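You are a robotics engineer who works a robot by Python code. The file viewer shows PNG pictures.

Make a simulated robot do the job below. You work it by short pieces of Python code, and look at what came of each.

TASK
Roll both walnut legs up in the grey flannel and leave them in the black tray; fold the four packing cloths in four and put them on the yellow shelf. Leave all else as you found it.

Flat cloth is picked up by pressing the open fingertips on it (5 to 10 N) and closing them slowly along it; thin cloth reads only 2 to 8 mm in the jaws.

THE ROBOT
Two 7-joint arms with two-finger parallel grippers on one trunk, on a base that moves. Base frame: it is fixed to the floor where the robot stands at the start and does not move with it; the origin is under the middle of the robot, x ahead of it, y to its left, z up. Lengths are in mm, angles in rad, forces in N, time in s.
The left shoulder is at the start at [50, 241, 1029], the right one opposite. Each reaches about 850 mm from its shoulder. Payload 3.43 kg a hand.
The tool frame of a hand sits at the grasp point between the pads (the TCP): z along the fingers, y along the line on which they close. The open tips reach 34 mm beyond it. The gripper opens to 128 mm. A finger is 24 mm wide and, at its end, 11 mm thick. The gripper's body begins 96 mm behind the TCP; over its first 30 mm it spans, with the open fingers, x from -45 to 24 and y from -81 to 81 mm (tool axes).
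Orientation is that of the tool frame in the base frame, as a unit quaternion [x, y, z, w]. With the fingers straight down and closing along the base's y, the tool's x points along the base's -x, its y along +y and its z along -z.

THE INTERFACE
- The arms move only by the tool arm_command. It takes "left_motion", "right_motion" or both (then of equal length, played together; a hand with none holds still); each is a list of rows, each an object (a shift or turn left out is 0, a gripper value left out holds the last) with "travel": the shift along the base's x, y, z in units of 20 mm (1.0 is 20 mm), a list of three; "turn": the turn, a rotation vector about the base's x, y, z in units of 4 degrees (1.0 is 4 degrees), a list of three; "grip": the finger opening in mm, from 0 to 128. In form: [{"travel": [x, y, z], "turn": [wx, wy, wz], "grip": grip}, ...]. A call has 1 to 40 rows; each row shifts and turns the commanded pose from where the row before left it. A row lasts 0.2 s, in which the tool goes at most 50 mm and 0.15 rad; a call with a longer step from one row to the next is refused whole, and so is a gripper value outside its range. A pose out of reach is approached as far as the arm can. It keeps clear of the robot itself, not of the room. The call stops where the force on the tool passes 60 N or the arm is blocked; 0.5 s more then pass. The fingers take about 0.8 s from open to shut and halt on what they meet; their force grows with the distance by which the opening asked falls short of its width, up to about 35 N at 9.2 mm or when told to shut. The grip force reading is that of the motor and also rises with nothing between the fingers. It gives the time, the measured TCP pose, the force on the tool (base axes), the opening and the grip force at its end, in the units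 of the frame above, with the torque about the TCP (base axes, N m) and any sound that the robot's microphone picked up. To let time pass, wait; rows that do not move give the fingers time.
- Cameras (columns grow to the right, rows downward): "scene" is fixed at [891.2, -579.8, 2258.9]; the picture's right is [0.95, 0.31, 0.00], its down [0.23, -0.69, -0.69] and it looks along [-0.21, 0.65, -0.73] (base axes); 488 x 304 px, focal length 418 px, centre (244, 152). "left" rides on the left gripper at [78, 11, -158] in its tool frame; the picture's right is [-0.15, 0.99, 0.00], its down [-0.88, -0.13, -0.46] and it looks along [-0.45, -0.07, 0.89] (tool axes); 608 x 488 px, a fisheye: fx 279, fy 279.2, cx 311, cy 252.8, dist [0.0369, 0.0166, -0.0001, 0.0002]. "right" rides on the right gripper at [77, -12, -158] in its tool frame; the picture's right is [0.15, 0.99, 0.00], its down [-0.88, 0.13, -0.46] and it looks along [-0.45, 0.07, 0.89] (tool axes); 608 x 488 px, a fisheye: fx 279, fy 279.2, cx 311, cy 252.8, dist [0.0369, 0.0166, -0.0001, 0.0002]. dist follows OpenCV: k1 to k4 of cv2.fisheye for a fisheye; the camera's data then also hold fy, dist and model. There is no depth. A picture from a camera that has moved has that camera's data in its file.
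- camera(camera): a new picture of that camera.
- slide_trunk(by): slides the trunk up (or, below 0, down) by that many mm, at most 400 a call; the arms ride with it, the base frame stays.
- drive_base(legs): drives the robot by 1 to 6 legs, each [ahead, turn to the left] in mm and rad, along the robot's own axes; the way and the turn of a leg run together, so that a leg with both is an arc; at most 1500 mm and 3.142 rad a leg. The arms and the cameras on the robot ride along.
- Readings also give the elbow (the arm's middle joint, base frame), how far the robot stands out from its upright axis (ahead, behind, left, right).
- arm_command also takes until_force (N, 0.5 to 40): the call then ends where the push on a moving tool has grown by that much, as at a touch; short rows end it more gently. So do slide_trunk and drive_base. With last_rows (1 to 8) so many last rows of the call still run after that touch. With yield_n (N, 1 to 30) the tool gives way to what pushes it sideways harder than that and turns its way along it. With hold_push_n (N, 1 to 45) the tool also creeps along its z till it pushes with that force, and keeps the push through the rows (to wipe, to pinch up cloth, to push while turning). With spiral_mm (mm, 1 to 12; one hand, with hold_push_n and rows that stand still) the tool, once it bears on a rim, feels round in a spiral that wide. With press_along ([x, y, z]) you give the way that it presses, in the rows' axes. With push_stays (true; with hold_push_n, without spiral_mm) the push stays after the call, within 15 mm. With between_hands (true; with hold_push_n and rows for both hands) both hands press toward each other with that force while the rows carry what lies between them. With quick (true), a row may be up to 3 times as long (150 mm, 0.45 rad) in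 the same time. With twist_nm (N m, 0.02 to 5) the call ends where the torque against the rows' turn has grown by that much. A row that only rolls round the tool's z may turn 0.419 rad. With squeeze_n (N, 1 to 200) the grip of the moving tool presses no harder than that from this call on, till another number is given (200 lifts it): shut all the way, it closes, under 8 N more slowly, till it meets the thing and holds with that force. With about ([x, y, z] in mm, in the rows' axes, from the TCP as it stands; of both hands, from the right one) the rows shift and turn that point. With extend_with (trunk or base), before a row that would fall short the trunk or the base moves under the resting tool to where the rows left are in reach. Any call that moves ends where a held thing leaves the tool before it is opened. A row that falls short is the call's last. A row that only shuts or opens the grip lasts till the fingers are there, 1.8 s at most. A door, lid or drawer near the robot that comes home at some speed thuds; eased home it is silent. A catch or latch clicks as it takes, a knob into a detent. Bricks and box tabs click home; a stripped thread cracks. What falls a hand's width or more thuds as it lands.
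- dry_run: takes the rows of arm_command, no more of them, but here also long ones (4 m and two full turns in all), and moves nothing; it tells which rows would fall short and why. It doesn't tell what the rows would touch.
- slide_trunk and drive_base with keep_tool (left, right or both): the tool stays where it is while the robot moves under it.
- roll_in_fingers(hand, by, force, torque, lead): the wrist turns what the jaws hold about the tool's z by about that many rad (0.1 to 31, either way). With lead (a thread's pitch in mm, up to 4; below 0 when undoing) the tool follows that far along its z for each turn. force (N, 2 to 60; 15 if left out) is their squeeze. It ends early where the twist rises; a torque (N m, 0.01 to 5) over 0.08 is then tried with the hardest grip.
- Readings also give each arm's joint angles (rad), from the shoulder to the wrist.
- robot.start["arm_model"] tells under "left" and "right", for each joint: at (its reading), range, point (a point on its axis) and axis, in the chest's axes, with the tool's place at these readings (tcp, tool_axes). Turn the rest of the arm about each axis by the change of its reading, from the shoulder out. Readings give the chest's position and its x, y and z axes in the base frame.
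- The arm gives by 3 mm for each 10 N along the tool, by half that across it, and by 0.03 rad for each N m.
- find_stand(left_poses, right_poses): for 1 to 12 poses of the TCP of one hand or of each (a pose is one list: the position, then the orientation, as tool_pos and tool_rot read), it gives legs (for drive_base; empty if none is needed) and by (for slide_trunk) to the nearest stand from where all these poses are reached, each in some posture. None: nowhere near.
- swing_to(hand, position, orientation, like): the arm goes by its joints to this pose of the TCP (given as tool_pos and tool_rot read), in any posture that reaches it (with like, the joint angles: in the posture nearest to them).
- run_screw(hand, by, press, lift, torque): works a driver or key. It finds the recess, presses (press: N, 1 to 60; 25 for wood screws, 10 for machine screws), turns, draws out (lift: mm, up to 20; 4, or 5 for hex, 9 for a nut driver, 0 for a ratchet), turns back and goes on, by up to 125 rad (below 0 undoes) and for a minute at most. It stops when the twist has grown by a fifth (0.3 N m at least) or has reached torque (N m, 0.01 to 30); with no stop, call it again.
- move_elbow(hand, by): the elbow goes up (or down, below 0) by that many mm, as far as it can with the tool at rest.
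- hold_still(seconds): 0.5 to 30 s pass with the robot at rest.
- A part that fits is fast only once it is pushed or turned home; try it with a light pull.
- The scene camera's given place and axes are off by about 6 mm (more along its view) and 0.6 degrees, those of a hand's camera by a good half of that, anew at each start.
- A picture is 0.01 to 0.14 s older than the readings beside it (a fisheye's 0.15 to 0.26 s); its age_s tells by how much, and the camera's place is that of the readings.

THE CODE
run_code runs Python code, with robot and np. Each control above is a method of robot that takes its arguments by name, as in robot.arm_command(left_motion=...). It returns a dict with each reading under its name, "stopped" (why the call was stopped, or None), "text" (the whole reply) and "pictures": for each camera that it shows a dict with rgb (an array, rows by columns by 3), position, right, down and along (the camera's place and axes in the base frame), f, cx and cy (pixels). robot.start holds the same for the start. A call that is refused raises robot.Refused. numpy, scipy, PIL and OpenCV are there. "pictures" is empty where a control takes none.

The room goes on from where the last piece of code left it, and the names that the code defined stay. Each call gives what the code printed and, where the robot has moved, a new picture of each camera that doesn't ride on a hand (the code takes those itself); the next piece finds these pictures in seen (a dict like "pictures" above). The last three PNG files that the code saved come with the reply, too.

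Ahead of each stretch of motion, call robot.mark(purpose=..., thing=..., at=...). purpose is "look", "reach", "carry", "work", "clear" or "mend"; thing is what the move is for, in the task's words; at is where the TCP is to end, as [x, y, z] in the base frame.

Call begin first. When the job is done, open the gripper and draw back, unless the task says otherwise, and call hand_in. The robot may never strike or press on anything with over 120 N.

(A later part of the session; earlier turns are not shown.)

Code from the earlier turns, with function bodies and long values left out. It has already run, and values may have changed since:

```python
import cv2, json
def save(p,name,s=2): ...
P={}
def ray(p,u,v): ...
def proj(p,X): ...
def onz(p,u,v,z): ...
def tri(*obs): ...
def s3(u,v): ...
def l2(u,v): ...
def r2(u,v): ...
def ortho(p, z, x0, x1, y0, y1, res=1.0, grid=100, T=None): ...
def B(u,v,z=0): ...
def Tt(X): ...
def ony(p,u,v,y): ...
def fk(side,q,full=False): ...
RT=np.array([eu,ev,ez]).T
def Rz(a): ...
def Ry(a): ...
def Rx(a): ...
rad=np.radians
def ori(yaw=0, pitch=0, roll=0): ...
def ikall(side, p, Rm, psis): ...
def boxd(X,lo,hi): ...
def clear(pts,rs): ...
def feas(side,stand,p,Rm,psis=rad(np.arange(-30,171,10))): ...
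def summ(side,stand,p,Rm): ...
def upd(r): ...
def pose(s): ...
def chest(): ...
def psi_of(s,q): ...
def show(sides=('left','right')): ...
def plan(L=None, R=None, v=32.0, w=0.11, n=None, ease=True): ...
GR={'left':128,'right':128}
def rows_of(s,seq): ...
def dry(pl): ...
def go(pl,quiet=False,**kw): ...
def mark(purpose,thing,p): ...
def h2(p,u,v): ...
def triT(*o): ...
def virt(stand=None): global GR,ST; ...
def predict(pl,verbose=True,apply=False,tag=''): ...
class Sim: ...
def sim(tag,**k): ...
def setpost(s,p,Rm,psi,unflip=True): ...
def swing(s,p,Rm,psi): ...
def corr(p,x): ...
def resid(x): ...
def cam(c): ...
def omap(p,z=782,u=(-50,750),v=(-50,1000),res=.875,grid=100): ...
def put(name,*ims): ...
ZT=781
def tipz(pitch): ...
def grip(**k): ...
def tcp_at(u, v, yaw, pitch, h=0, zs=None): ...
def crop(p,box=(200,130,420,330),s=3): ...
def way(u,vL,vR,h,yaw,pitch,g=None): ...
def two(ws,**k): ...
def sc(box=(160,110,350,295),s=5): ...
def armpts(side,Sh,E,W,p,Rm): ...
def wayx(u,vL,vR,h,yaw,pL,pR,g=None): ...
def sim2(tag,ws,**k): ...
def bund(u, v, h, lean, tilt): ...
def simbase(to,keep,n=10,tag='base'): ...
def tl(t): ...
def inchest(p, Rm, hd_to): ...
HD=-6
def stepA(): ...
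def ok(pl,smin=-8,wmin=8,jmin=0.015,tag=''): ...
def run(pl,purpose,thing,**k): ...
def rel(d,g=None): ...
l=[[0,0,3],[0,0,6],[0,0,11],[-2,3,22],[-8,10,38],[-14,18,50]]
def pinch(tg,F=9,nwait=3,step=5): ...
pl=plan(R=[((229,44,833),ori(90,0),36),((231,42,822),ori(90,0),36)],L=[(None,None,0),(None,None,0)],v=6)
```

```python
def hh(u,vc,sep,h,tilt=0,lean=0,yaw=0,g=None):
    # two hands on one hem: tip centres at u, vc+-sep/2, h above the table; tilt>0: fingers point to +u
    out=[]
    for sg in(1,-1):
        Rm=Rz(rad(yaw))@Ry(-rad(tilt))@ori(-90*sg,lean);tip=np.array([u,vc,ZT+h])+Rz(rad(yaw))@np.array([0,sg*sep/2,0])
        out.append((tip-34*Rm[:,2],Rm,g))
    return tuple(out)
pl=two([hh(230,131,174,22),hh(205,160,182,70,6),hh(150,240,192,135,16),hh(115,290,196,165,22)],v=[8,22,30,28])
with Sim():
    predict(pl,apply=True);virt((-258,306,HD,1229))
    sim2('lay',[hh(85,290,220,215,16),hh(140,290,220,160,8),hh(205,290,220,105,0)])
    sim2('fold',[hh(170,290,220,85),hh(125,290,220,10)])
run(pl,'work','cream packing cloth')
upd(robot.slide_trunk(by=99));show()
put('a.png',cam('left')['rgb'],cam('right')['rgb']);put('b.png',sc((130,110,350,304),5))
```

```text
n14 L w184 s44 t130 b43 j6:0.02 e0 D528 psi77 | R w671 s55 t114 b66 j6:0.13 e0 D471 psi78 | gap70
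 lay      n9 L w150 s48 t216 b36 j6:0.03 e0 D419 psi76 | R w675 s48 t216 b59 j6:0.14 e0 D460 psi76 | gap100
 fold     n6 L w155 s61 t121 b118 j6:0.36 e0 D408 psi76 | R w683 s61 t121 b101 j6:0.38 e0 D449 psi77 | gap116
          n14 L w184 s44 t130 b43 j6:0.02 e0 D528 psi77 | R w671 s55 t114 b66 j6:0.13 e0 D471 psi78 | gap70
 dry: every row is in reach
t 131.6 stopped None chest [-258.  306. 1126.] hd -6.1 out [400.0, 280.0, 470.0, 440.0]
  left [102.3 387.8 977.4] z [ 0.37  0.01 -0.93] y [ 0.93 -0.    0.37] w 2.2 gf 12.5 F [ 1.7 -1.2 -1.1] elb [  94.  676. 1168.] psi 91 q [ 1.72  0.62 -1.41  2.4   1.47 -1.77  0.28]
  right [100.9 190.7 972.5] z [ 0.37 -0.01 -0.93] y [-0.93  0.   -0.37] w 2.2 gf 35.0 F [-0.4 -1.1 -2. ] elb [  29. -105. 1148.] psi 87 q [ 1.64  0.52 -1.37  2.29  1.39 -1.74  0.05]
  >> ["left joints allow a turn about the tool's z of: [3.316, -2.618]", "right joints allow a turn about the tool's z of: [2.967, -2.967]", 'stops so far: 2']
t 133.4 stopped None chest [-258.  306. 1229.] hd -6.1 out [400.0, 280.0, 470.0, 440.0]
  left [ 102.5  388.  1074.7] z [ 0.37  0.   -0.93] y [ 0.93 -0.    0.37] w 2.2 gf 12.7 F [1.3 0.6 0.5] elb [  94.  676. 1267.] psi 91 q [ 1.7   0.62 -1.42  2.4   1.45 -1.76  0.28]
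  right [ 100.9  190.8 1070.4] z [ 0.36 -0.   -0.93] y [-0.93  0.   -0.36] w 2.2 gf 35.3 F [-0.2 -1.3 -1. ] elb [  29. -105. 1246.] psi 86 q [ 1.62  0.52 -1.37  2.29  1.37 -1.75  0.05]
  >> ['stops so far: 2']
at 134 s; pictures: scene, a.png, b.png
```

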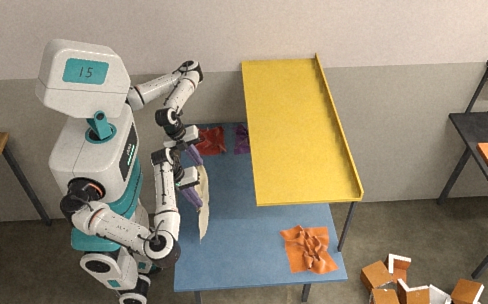

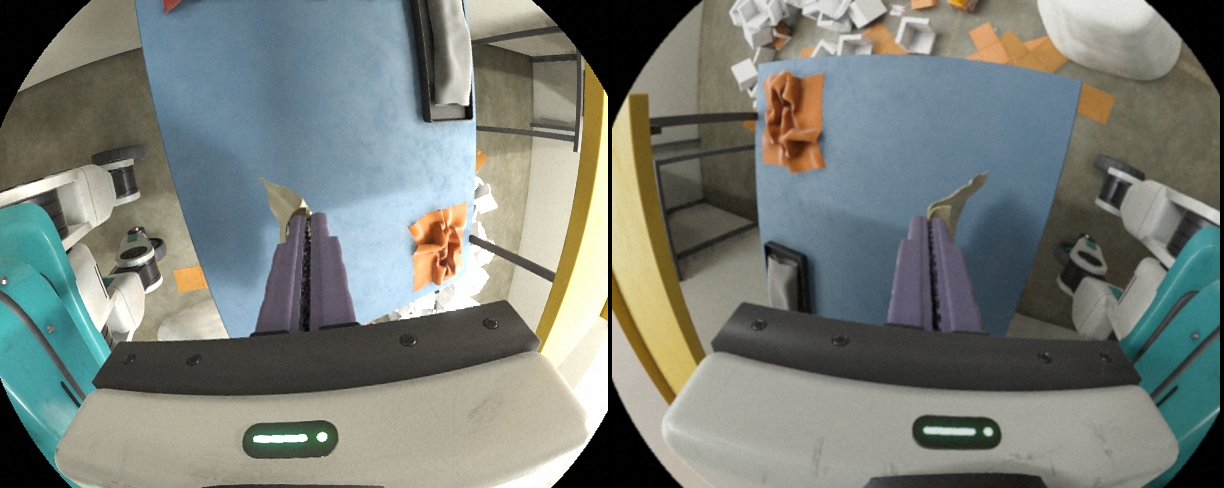

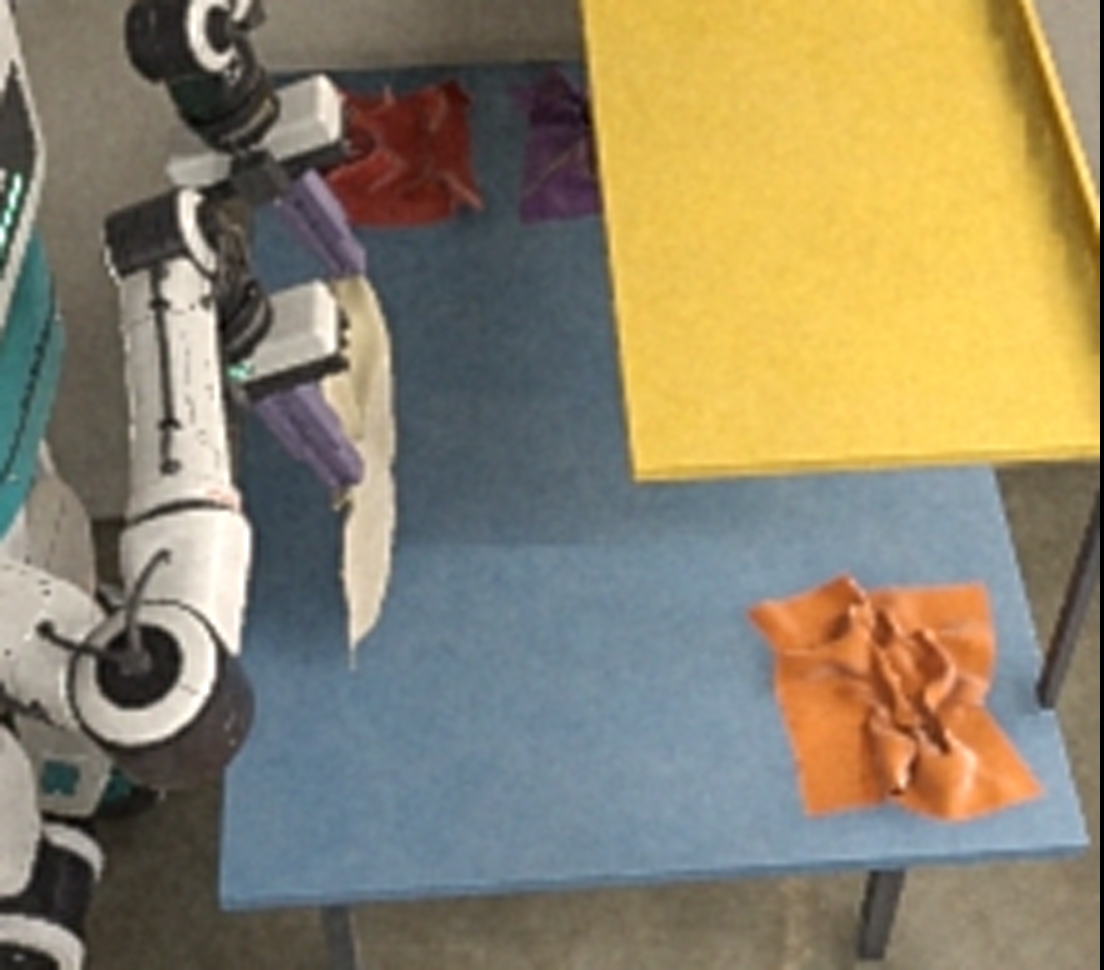

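```python
def crop2(p,c,hw=25,s=10):
    x,y=int(round(c[0])),int(round(c[1]));im=cv2.resize(p['rgb'][y-hw:y+hw,x-hw:x+hw],None,fx=s,fy=s,interpolation=cv2.INTER_CUBIC).copy()
    for k in range(0,2*hw,5):
        cv2.putText(im,str(x-hw+k),(k*s,10),0,.35,(0,255,0),1);cv2.putText(im,str(y-hw+k),(0,k*s+s//2+3),0,.35,(0,255,0),1)
        cv2.line(im,(k*s+s//2,12),(k*s+s//2,20),(0,255,0),1);cv2.line(im,(24,k*s+s//2),(32,k*s+s//2),(0,255,0),1)
    return im
put('a.png',crop2(P['left'],(275,190)),crop2(P['right'],(360,190)),crop2(P['scene'],(202,230)))
X,e=triT((P['scene'],200,243.3),(P['right'],377,170.5));print(X,e)
print(Tt(onz(P['left'],260,176,X[2]+4)))
```

```text
[101.1 161.8 829.6] [1.5, 1.5]
[121.97871945 400.56796751 833.6       ]
at 134 s; pictures: a.png
```

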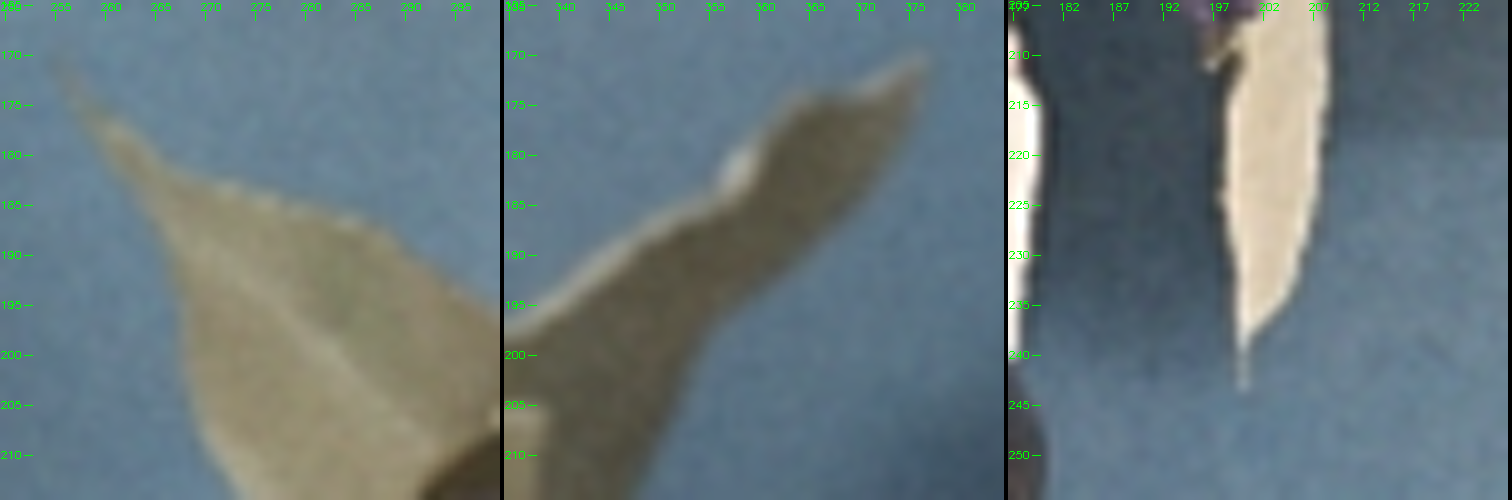

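```python
print(Tt(onz(P['left'],254,169.5,833)))
pl=two([hh(116,290,214,238,21),hh(136,290,219,200,19),hh(192,290,219,143,16),hh(252,290,219,86,14)],v=[14,18,20,20])
run(pl,'work','cream packing cloth')
put('a.png',cam('left')['rgb'],cam('right')['rgb']);put('b.png',omap(P['left'],784,(60,320),(130,450),.6,20),omap(P['right'],784,(60,320),(130,450),.6,20));put('c.png',sc())
```

```text
[115.655057  411.5868207 833.       ]
          n14 L w145 s67 t179 b46 j4:0.09 e0 D408 psi90 | R w674 s66 t179 b67 j4:0.21 e0 D448 psi86 | gap97
 dry: every row is in reach
t 138.8 stopped None chest [-258.  306. 1228.] hd -6.1 out [550.0, 280.0, 470.0, 410.0]
  left [243.3 398.8 901.1] z [ 0.25 -0.01 -0.97] y [ 0.97 -0.    0.25] w 2.2 gf 12.1 F [ 0.7 -1.  -0.1] elb [  90.  682. 1179.] psi 90 q [ 1.39  0.64 -1.66  1.82  1.14 -1.35 -0.22]
  right [243.8 180.8 901. ] z [ 0.25  0.01 -0.97] y [-0.97  0.   -0.25] w 2.2 gf 35.0 F [-0.8  1.7 -0.6] elb [  35.  -79. 1159.] psi 85 q [ 1.33  0.43 -1.57  1.64  1.12 -1.37 -0.43]
  >> ["left joints allow a turn about the tool's z of: [2.793, -4.363]", "right joints allow a turn about the tool's z of: [4.363, -2.618]", 'stops so far: 2']
at 139 s; pictures: scene, a.png, b.png, c.png
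```

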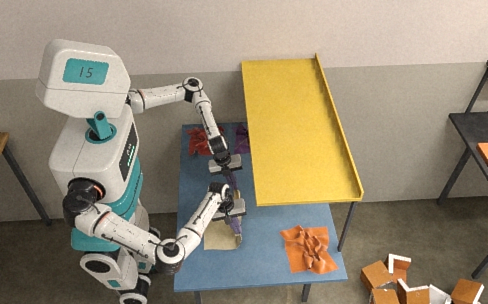

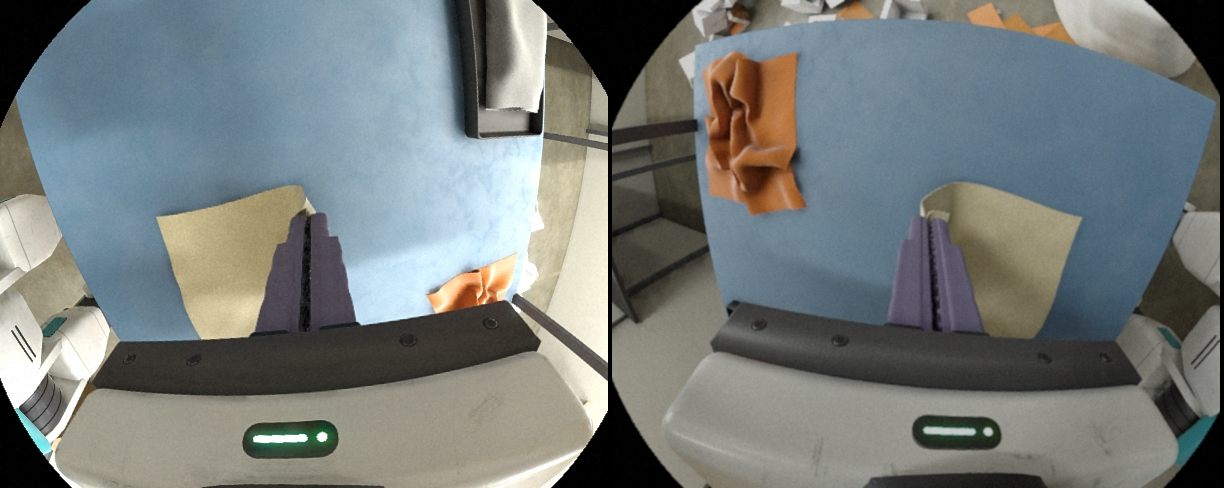

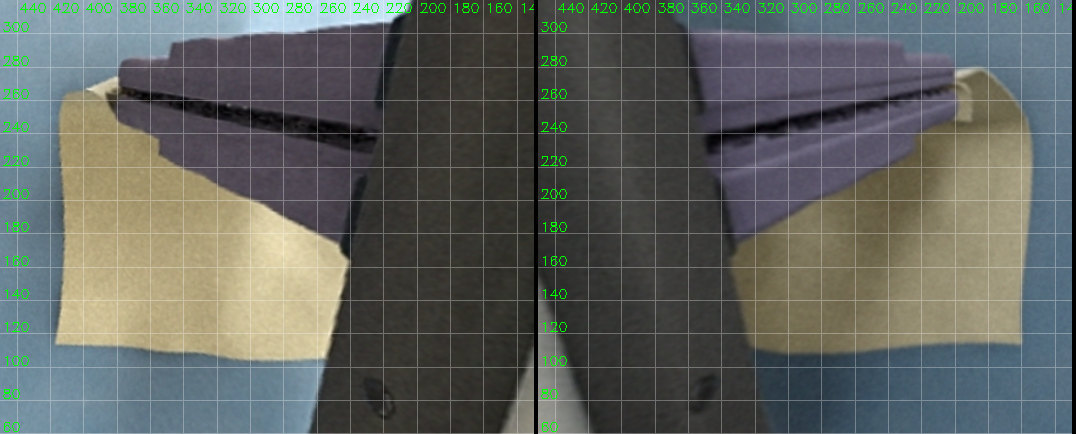

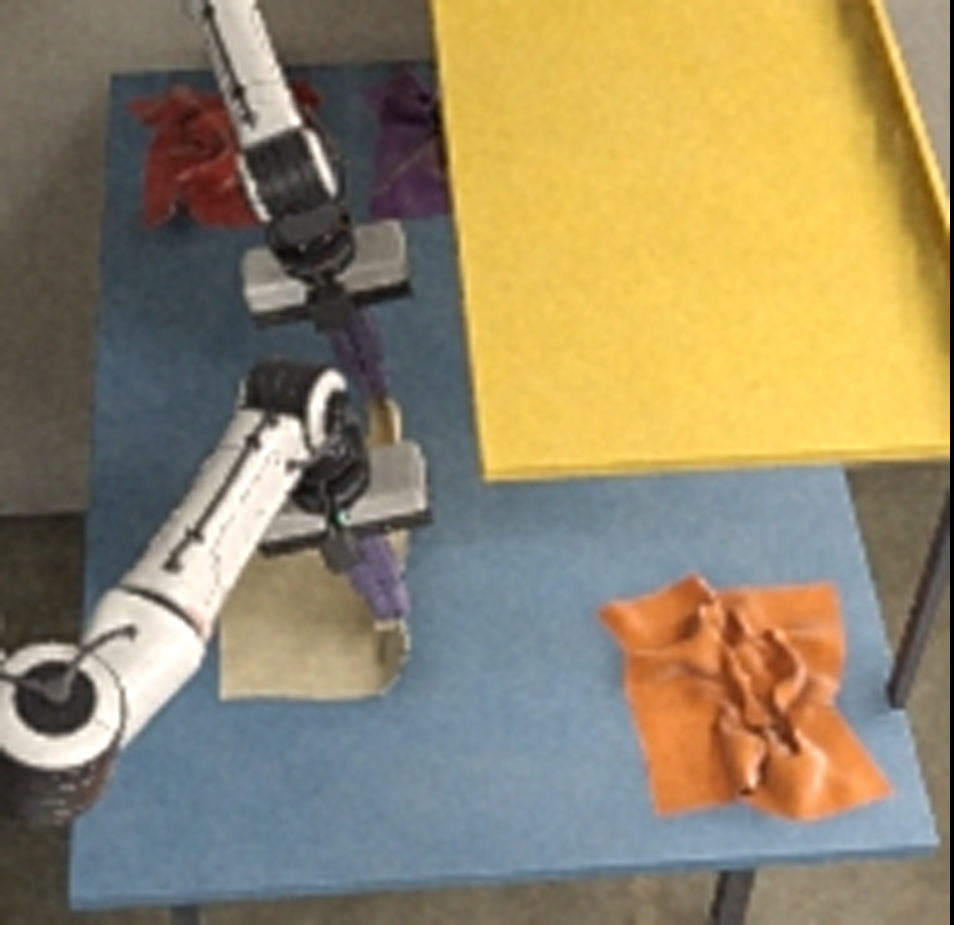

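```python
def hh2(uL,uR,vL,vR,h,tilt=0,g=None):
    out=[]
    for sg,u,v in((1,uL,vL),(-1,uR,vR)):
        Rm=Ry(-rad(tilt))@ori(-90*sg,0);out.append((np.array([u,v,ZT+h])-34*Rm[:,2],Rm,g))
    return tuple(out)
pl=two([hh2(210,212,405,186,74,8),hh2(168,174,408,189,42,2),hh2(150,158,408,189,8,0)],v=[18,18,12])
run(pl,'work','cream packing cloth')
put('a.png',crop(cam('left'),(150,110,450,340),2),crop(cam('right'),(170,110,470,340),2));put('b.png',omap(P['left'],786,(60,320),(250,450),.4,20),omap(P['right'],786,(60,320),(140,340),.4,20))
```

```text
n10 L w154 s71 t119 b127 j4:0.62 e0 D403 psi90 | R w674 s71 t119 b99 j6:0.57 e0 D446 psi83 | gap115
 dry: every row is in reach
t 141.3 stopped None chest [-259.  306. 1229.] hd -6.1 out [490.0, 280.0, 480.0, 410.0]
  left [150.6 407.7 825.1] z [ 0.    0.01 -1.  ] y [1. 0. 0.] w 2.2 gf 11.6 F [ 1.7 -1.6  4.2] elb [  76.  687. 1139.] psi 89 q [ 1.22  0.66 -1.7   1.86  1.2  -1.34 -0.19]
  right [157.3 188.9 823.5] z [-0.01  0.   -1.  ] y [-1.    0.    0.01] w 2.2 gf 35.5 F [0.4 3.  0.7] elb [  24.  -74. 1119.] psi 83 q [ 1.19  0.41 -1.62  1.64  1.21 -1.39 -0.41]
  >> ["left joints allow a turn about the tool's z of: [2.793, -3.316]", "right joints allow a turn about the tool's z of: [4.014, -2.618]", 'stops so far: 2']
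at 141 s; pictures: scene, a.png, b.png
```

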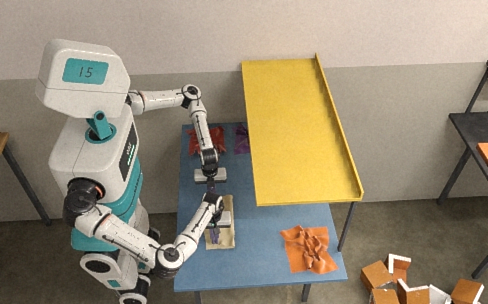

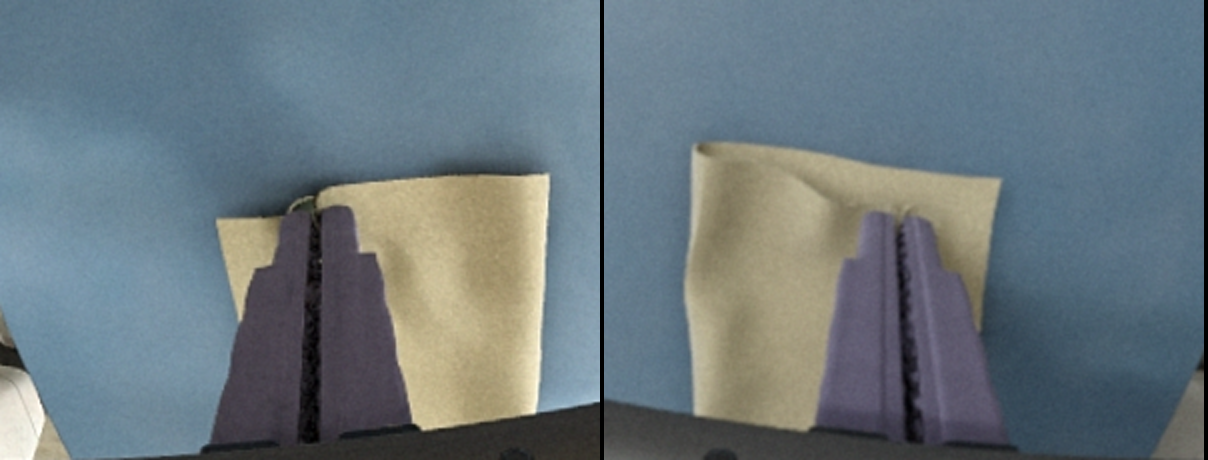

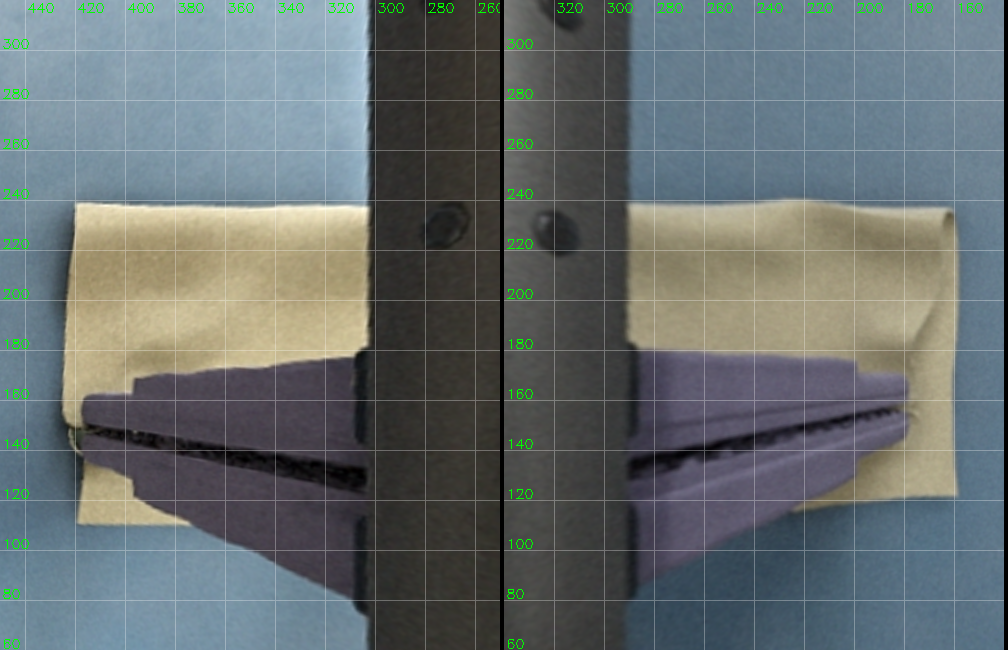

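```python
pl=two([hh2(140,152,402,182,26),hh2(130,146,401,180,30),hh2(138,157,400,179,18),hh2(149,166,400,179,8)],v=10)
run(pl,'work','cream packing cloth')
put('a.png',crop(cam('left'),(150,110,450,340),2),crop(cam('right'),(170,110,470,340),2));put('b.png',omap(P['left'],786,(60,320),(250,450),.4,20),omap(P['right'],786,(60,320),(140,340),.4,20))
```

```text
n8 L w155 s118 t119 b123 j4:0.56 e0 D399 psi89 | R w676 s105 t119 b100 j6:0.58 e0 D451 psi84 | gap115
 dry: every row is in reach
t 143.3 stopped None chest [-259.  306. 1230.] hd -6.1 out [500.0, 280.0, 470.0, 410.0]
  left [147.7 399.6 825. ] z [-0.01 -0.   -1.  ] y [ 1.   -0.   -0.01] w 2.5 gf 12.1 F [-1.6 -3.4  7. ] elb [  78.  681. 1139.] psi 89 q [ 1.23  0.64 -1.71  1.85  1.21 -1.33 -0.19]
  right [165.6 179.8 824. ] z [ 0.01 -0.   -1.  ] y [-1.    0.   -0.01] w 2.2 gf 35.1 F [-2.3  2.5  3. ] elb [  24.  -77. 1124.] psi 85 q [ 1.2   0.43 -1.64  1.62  1.22 -1.38 -0.44]
  >> ["left joints allow a turn about the tool's z of: [2.793, -3.316]", "right joints allow a turn about the tool's z of: [4.363, -2.618]", 'stops so far: 2']
at 143 s; pictures: scene, a.png, b.png
```

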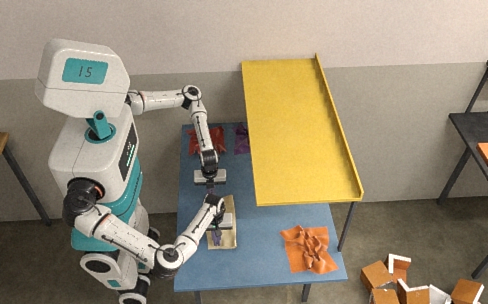

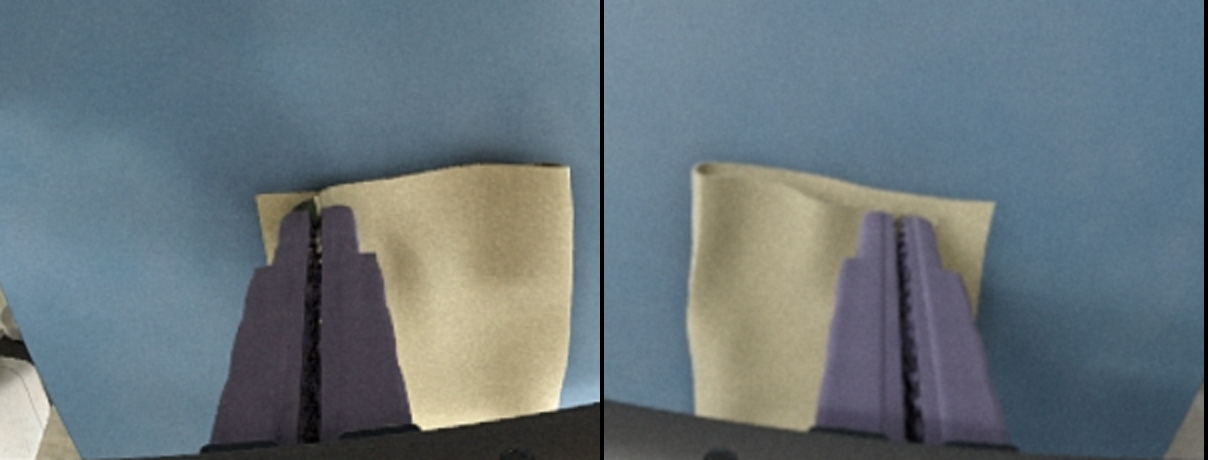

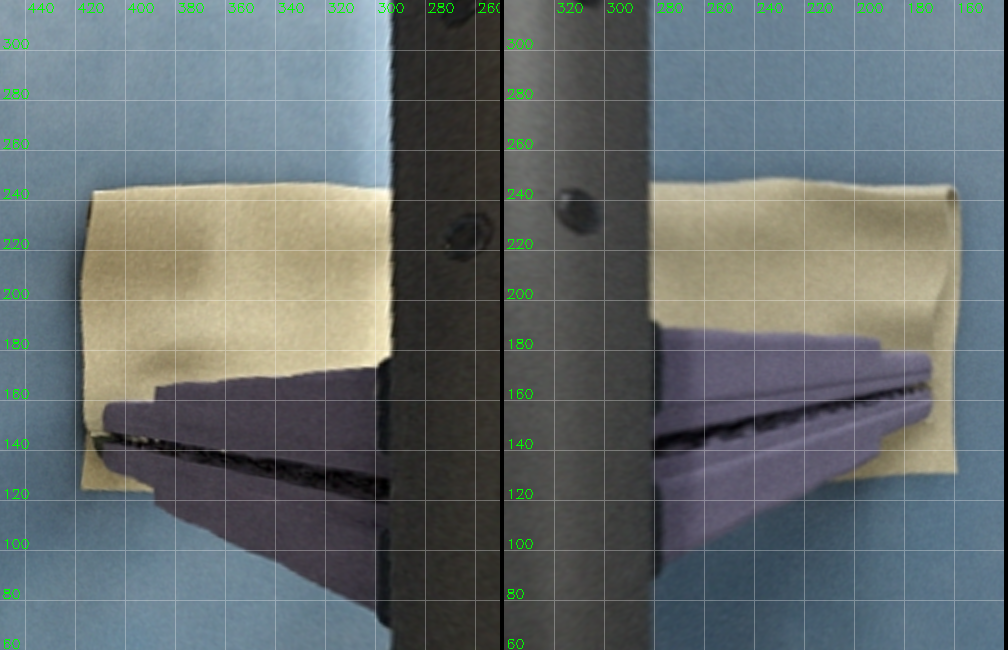

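```python
pl=two([hh2(149,166,400,179,18),hh2(160,176,401,178,19)],v=6)
run(pl,'work','cream packing cloth',quiet=True)
mark('clear','cream packing cloth',(160,401,880));grip(left=28,right=28)
put('a.png',crop(cam('left'),(150,110,450,340),2),crop(cam('right'),(170,110,470,340),2))
```

```text
n5 L w162 s106 t124 b125 j4:0.65 e0 D404 psi89 | R w683 s91 t123 b100 j6:0.61 e0 D456 psi85 | gap117
 dry: every row is in reach
t 145.3 stopped None chest [-258.  306. 1229.] hd -6.1 out [510.0, 280.0, 470.0, 410.0]
  left [161.  402.5 829.9] z [ 0.    0.01 -1.  ] y [1.   0.01 0.  ] w 28.4 gf 0.1 F [ 0.5  1.6 -1.1] elb [  80.  680. 1142.] psi 89 q [ 1.24  0.63 -1.7   1.82  1.22 -1.34 -0.21]
  right [176.7 176.4 832.1] z [-0.01 -0.   -1.  ] y [-1.   -0.    0.01] w 28.1 gf 0.1 F [-0.6  0.4 -1.1] elb [  27.  -75. 1129.] psi 85 q [ 1.22  0.42 -1.62  1.58  1.25 -1.4  -0.48]
  >> ["left joints allow a turn about the tool's z of: [2.793, -3.316]", "right joints allow a turn about the tool's z of: [4.014, -2.443]", 'stops so far: 2']
at 145 s; pictures: scene, a.png
```

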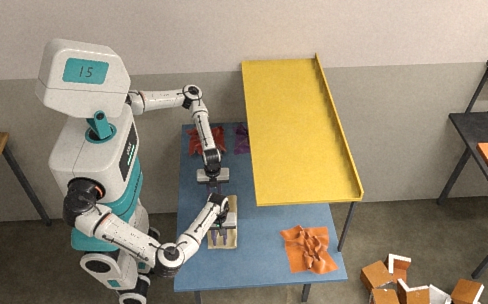

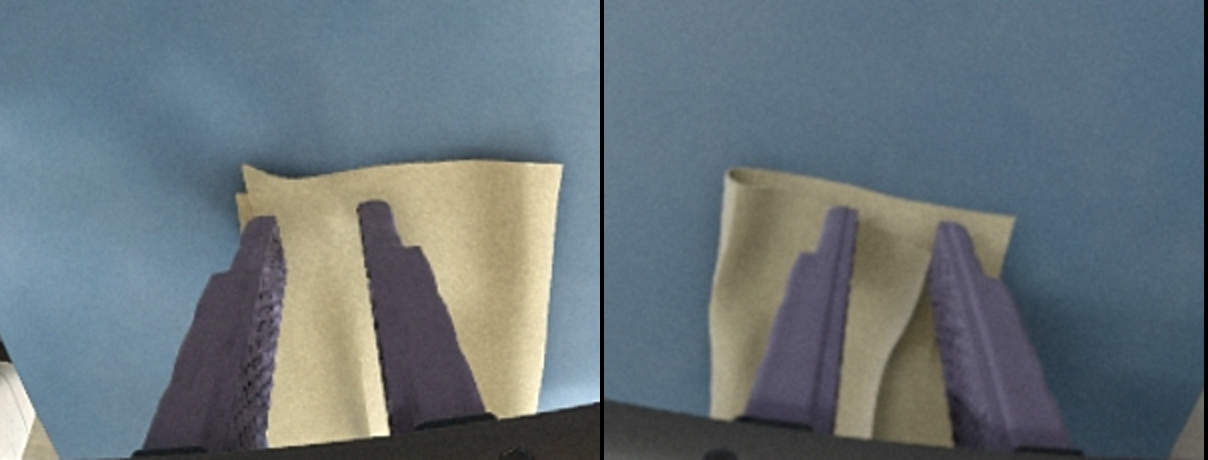

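```python
pl=plan(L=[((160,408,862),ori(-90,4)),((165,470,900),ori(-85,18)),((175,520,915),ori(-80,26))],R=[((177,174,862),ori(88,2)),((175,215,890),ori(45,8),44),((165,270,900),ori(0,14),44)],v=[16,28,28],w=.13)
run(pl,'reach','cream packing cloth')
put('a.png',cam('left')['rgb'],cam('right')['rgb']);put('b.png',omap(P['left'],788,(80,290),(130,450),.5,20),omap(P['right'],788,(80,290),(130,450),.5,20));put('c.png',sc())
```

```text
n16 L w23 s94 t134 b127 j4:0.49 e0 D400 psi95 | R w555 s81 t135 b77 j6:0.39 e0 D454 psi72 | gap127
 dry: every row is in reach
t 148.9 stopped None chest [-258.  306. 1228.] hd -6.1 out [470.0, 280.0, 600.0, 340.0]
  left [175.4 520.1 914.9] z [ 0.07 -0.43 -0.9 ] y [ 0.99  0.16 -0.01] w 28.4 gf 0.1 F [ 1.1  1.2 -0.9] elb [ -56.  821. 1193.] psi 94 q [ 1.21  1.3  -1.5   1.99  1.67 -1.   -0.71]
  right [165.7 271.3 900.8] z [ 0.24 -0.   -0.97] y [ 0.  1. -0.] w 44.3 gf 0.1 F [ 0.7 -1.7 -1.1] elb [  41.  -20. 1109.] psi 72 q [ 1.16  0.23 -1.46  1.78  0.94 -1.62  1.39]
  >> ["left joints allow a turn about the tool's z of: [2.269, -3.665]", "right joints allow a turn about the tool's z of: [2.094, -4.538]", 'stops so far: 2']
at 149 s; pictures: scene, a.png, b.png, c.png
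```

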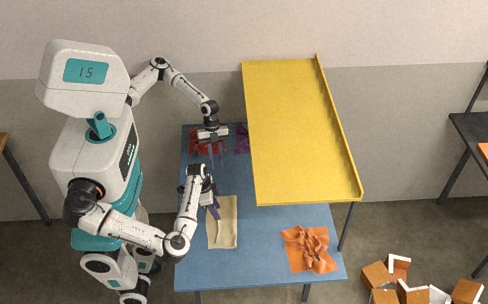

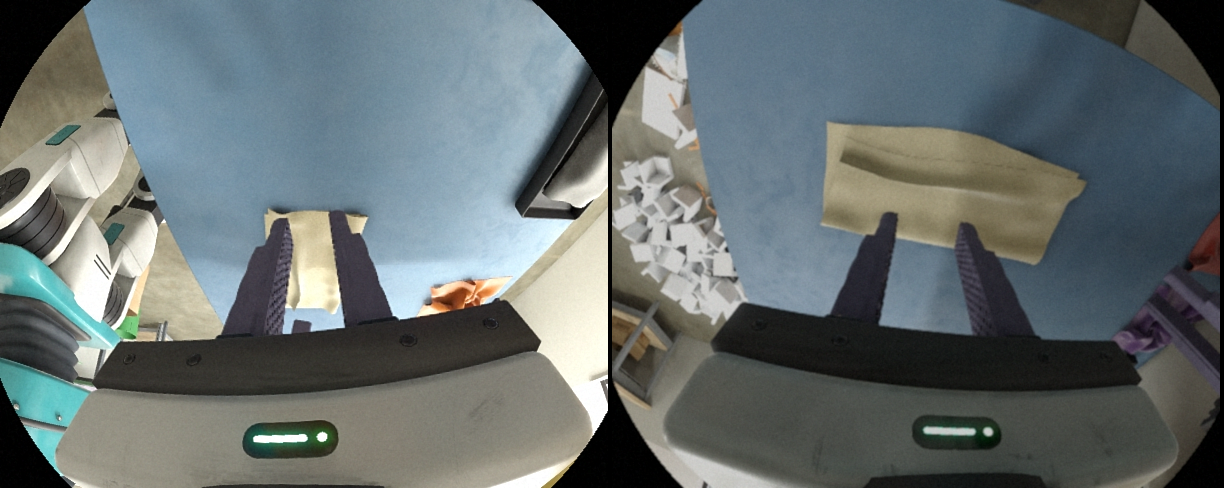

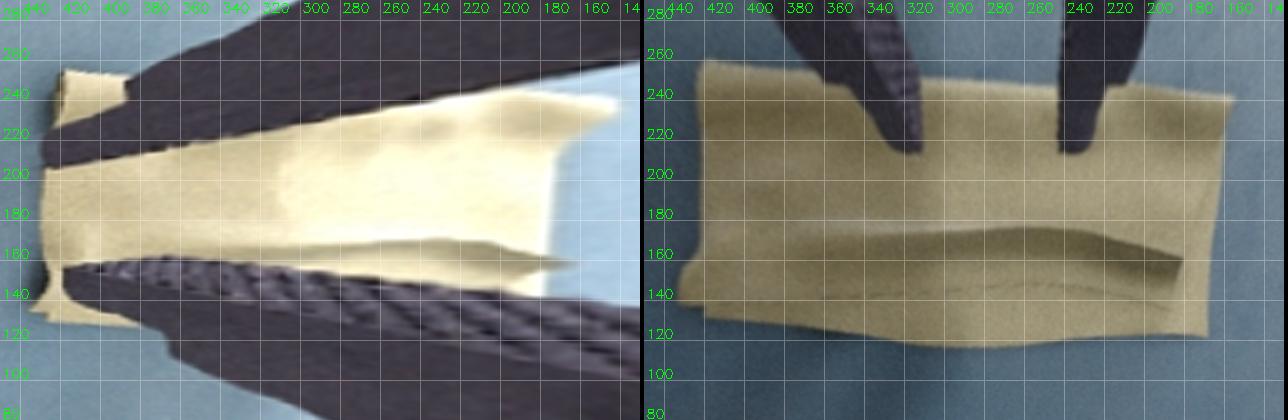

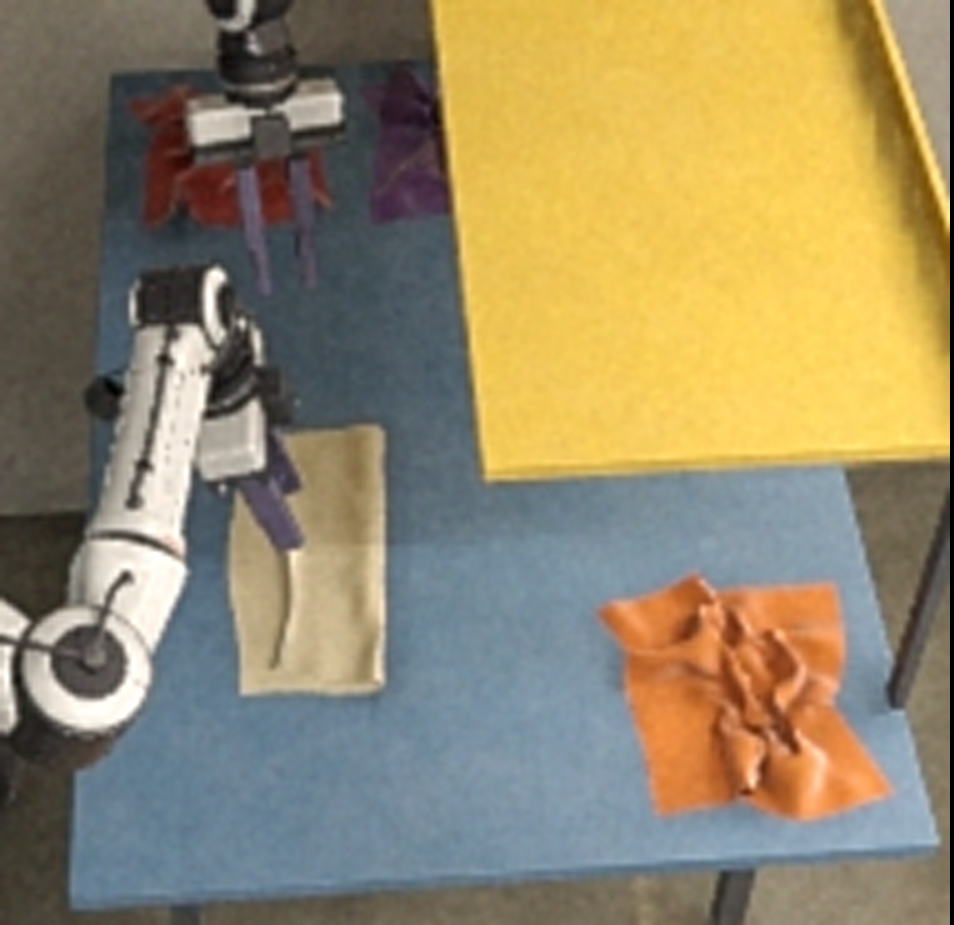

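```python
pl=plan(R=[((188,288,850),ori(-3,3),44),((193,291,826),ori(-3,0),44)],v=[24,12])
run(pl,'reach','cream packing cloth',quiet=True)
mark('work','cream packing cloth',(193,291,818))
pinch({'right':(193,291,819)},F=9)
put('a.png',crop(cam('left')),crop(cam('right'),(170,110,470,310),3));put('c.png',sc())
```

```text
n6 R w535 s80 t122 b52 j6:0.40 e0 D513 psi69 | gap155
 dry: every row is in reach
t 158.4 stopped None chest [-259.  306. 1228.] hd -6.1 out [500.0, 280.0, 600.0, 300.0]
  right [193.8 291.2 816.1] z [ 0.    0.01 -1.  ] y [0.05 1.   0.01] w 6.1 gf 9.3 F [0.9 0.2 9.1] elb [  38.   34. 1080.] psi 68 q [ 1.06  0.06 -1.44  1.26  1.06 -1.5   1.13]
  >> ["right joints allow a turn about the tool's z of: [2.443, -4.189]", 'stops so far: 2']
at 158 s; pictures: scene, a.png, c.png
```

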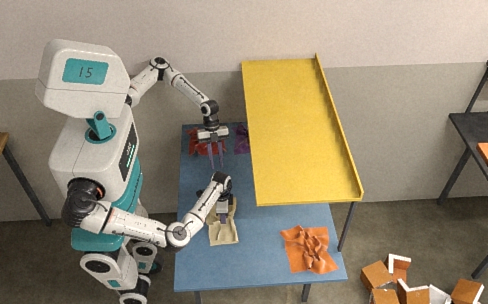

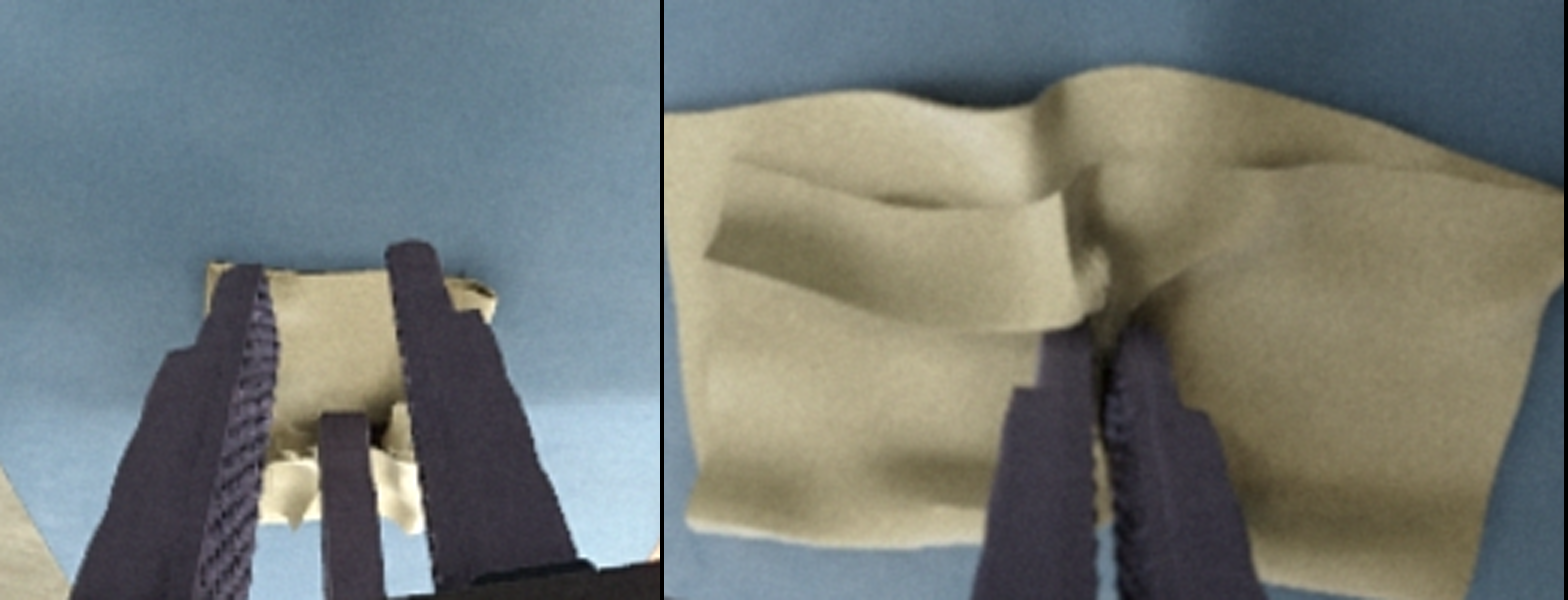

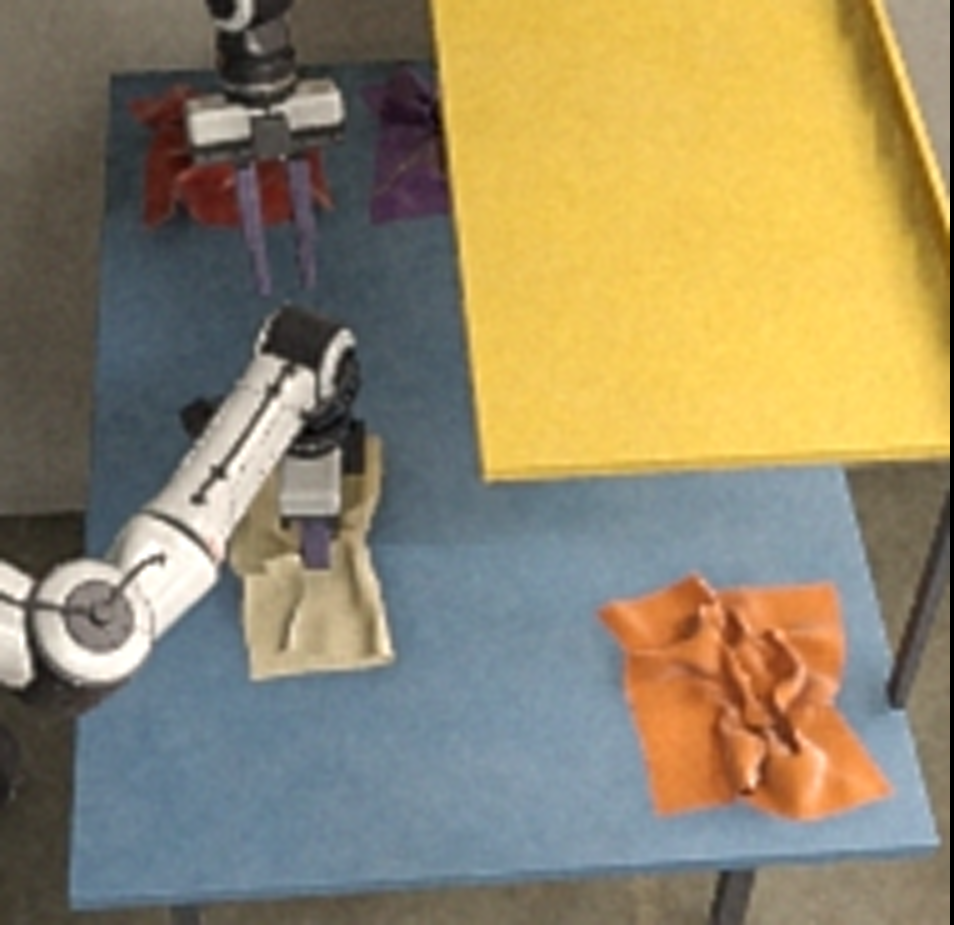

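```python
l=[[0,0,3],[0,0,6],[0,0,11],[0,0,20],[-2,0,35],[-5,0,55],[-9,0,77],[-14,0,100],[-19,0,122],[-23,0,138],[-25,0,145]]
run(rel({'right':l}),'work','cream packing cloth')
put('a.png',crop(cam('left'),(200,200,420,400)),crop(cam('right'),(170,110,470,310),3));put('c.png',sc())
```

```text
n11 R w535 s68 t115 b51 j6:0.21 e0 D515 psi67 | gap148
 dry: every row is in reach
t 161.1 stopped None chest [-258.  306. 1227.] hd -6.1 out [470.0, 280.0, 600.0, 310.0]
  right [168.2 290.4 956.3] z [ 0.  0. -1.] y [0.05 1.   0.  ] w 2.5 gf 35.3 F [-0.4 -0.2 -1.2] elb [  60.   14. 1138.] psi 69 q [ 1.26  0.11 -1.32  1.55  1.26 -1.77  1.31]
  >> ["right joints allow a turn about the tool's z of: [1.745, -4.363]", 'stops so far: 2']
at 162 s; pictures: scene, a.png, c.png
```

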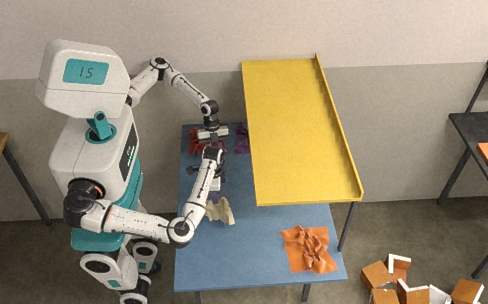

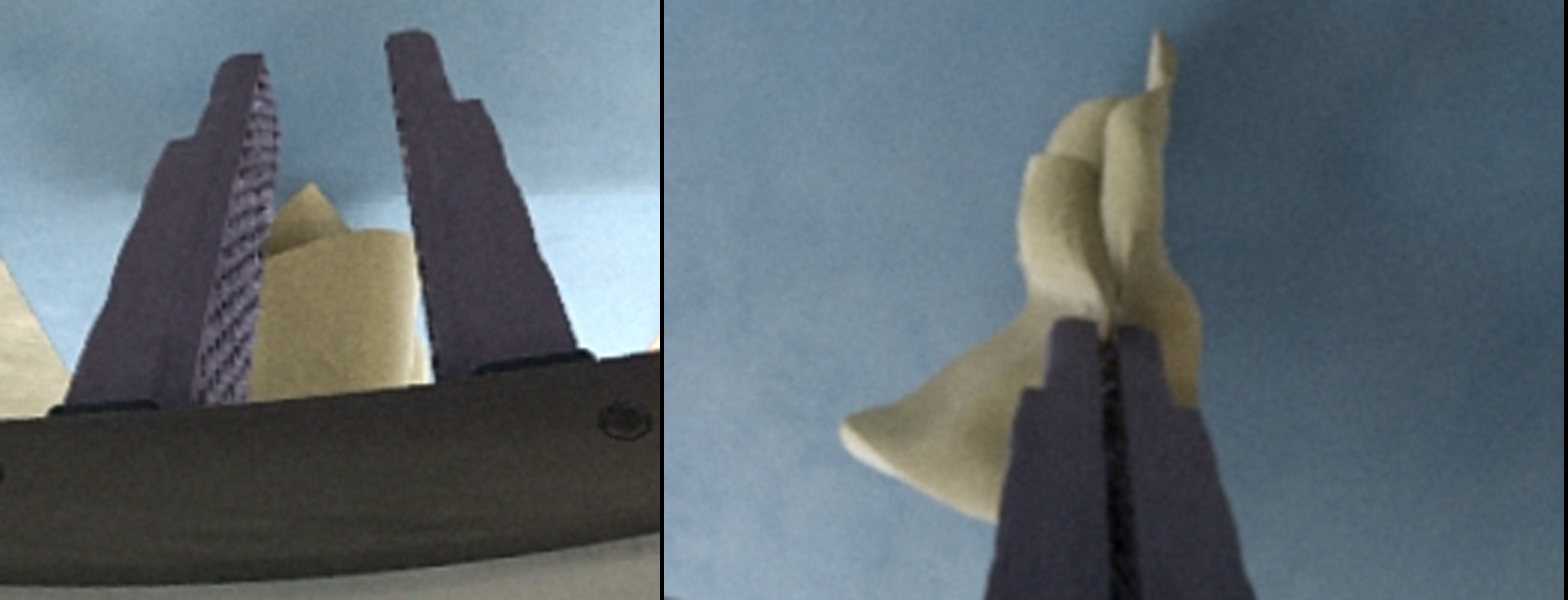

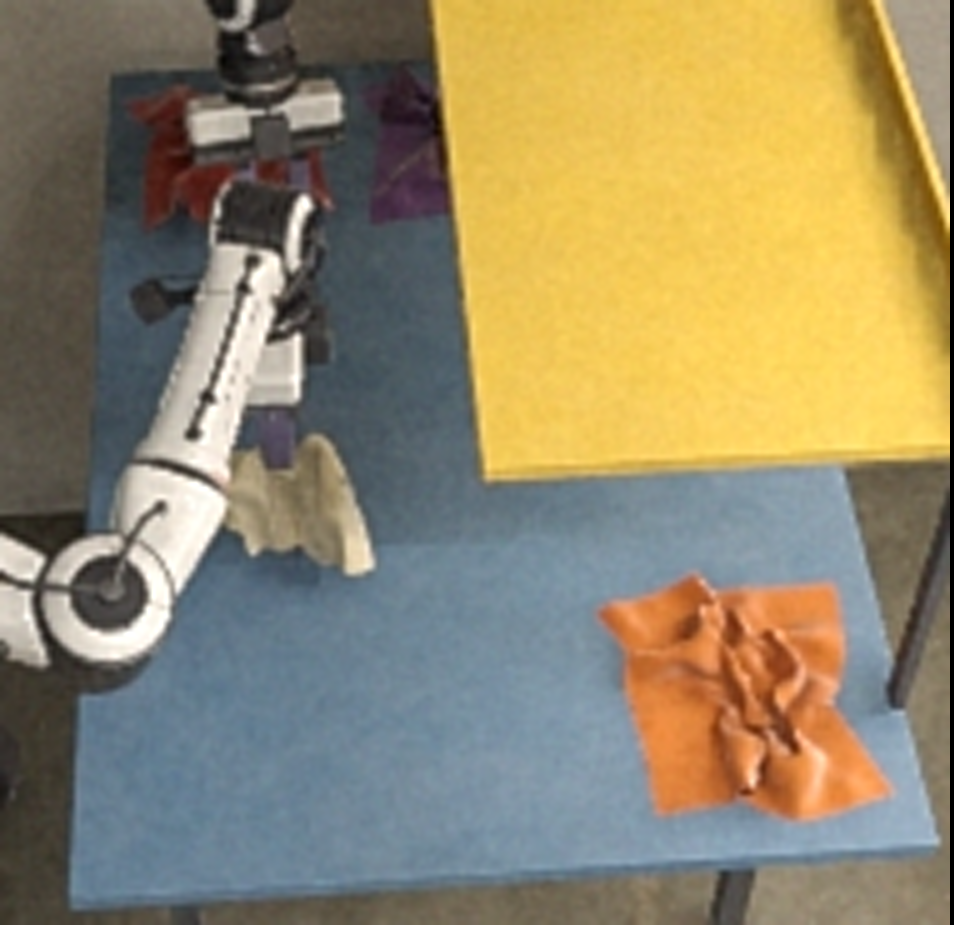

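```python
def tipp(s,u,v,z,tilt,yaw=None,g=None):
    Rm=Ry(-rad(tilt))@ori((90 if s=='right' else -90) if yaw is None else yaw,0);return (np.array([u,v,z],float)-34*Rm[:,2],Rm,g)
up=[tipp('right',195,250,1010,14,30),tipp('right',225,195,1150,36,70),tipp('right',245,180,1290,50),tipp('right',330,180,1318,52)]
dn=[tipp('right',440,180,1310,52),tipp('right',462,180,1280,52),tipp('right',415,180,1225,55),tipp('right',350,180,1176,60)]
with Sim():
    sim('up',R=up,v=40,w=.125);sim('down',R=dn,v=22)
run(plan(R=up,v=40,w=.125),'carry','cream packing cloth')
put('a.png',cam('left')['rgb'],cam('right')['rgb']);put('c.png',sc((150,60,380,260),5))
```

```text
up       n19 R w538 s75 t259 b65 j6:0.19 e0 D460 psi84 | gap154
 down     n16 R w683 s69 t385 b73 j6:0.38 e0 D545 psi86 | gap339
          n19 R w538 s75 t259 b65 j6:0.19 e0 D460 psi84 | gap154
 dry: every row is in reach
t 165.9 stopped None chest [-258.  306. 1229.] hd -6.1 out [610.0, 280.0, 600.0, 410.0]
  right [ 302.8  180.2 1339.4] z [ 0.79 -0.   -0.61] y [-0.61 -0.   -0.79] w 2.5 gf 34.9 F [-1.3  1.  -1.8] elb [  15.  -73. 1358.] psi 89 q [ 2.01  0.41 -1.29  1.62  1.18 -1.59 -0.5 ]
  >> ["right joints allow a turn about the tool's z of: [3.84, -2.443]", 'stops so far: 2']
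at 166 s; pictures: scene, a.png, c.png
```

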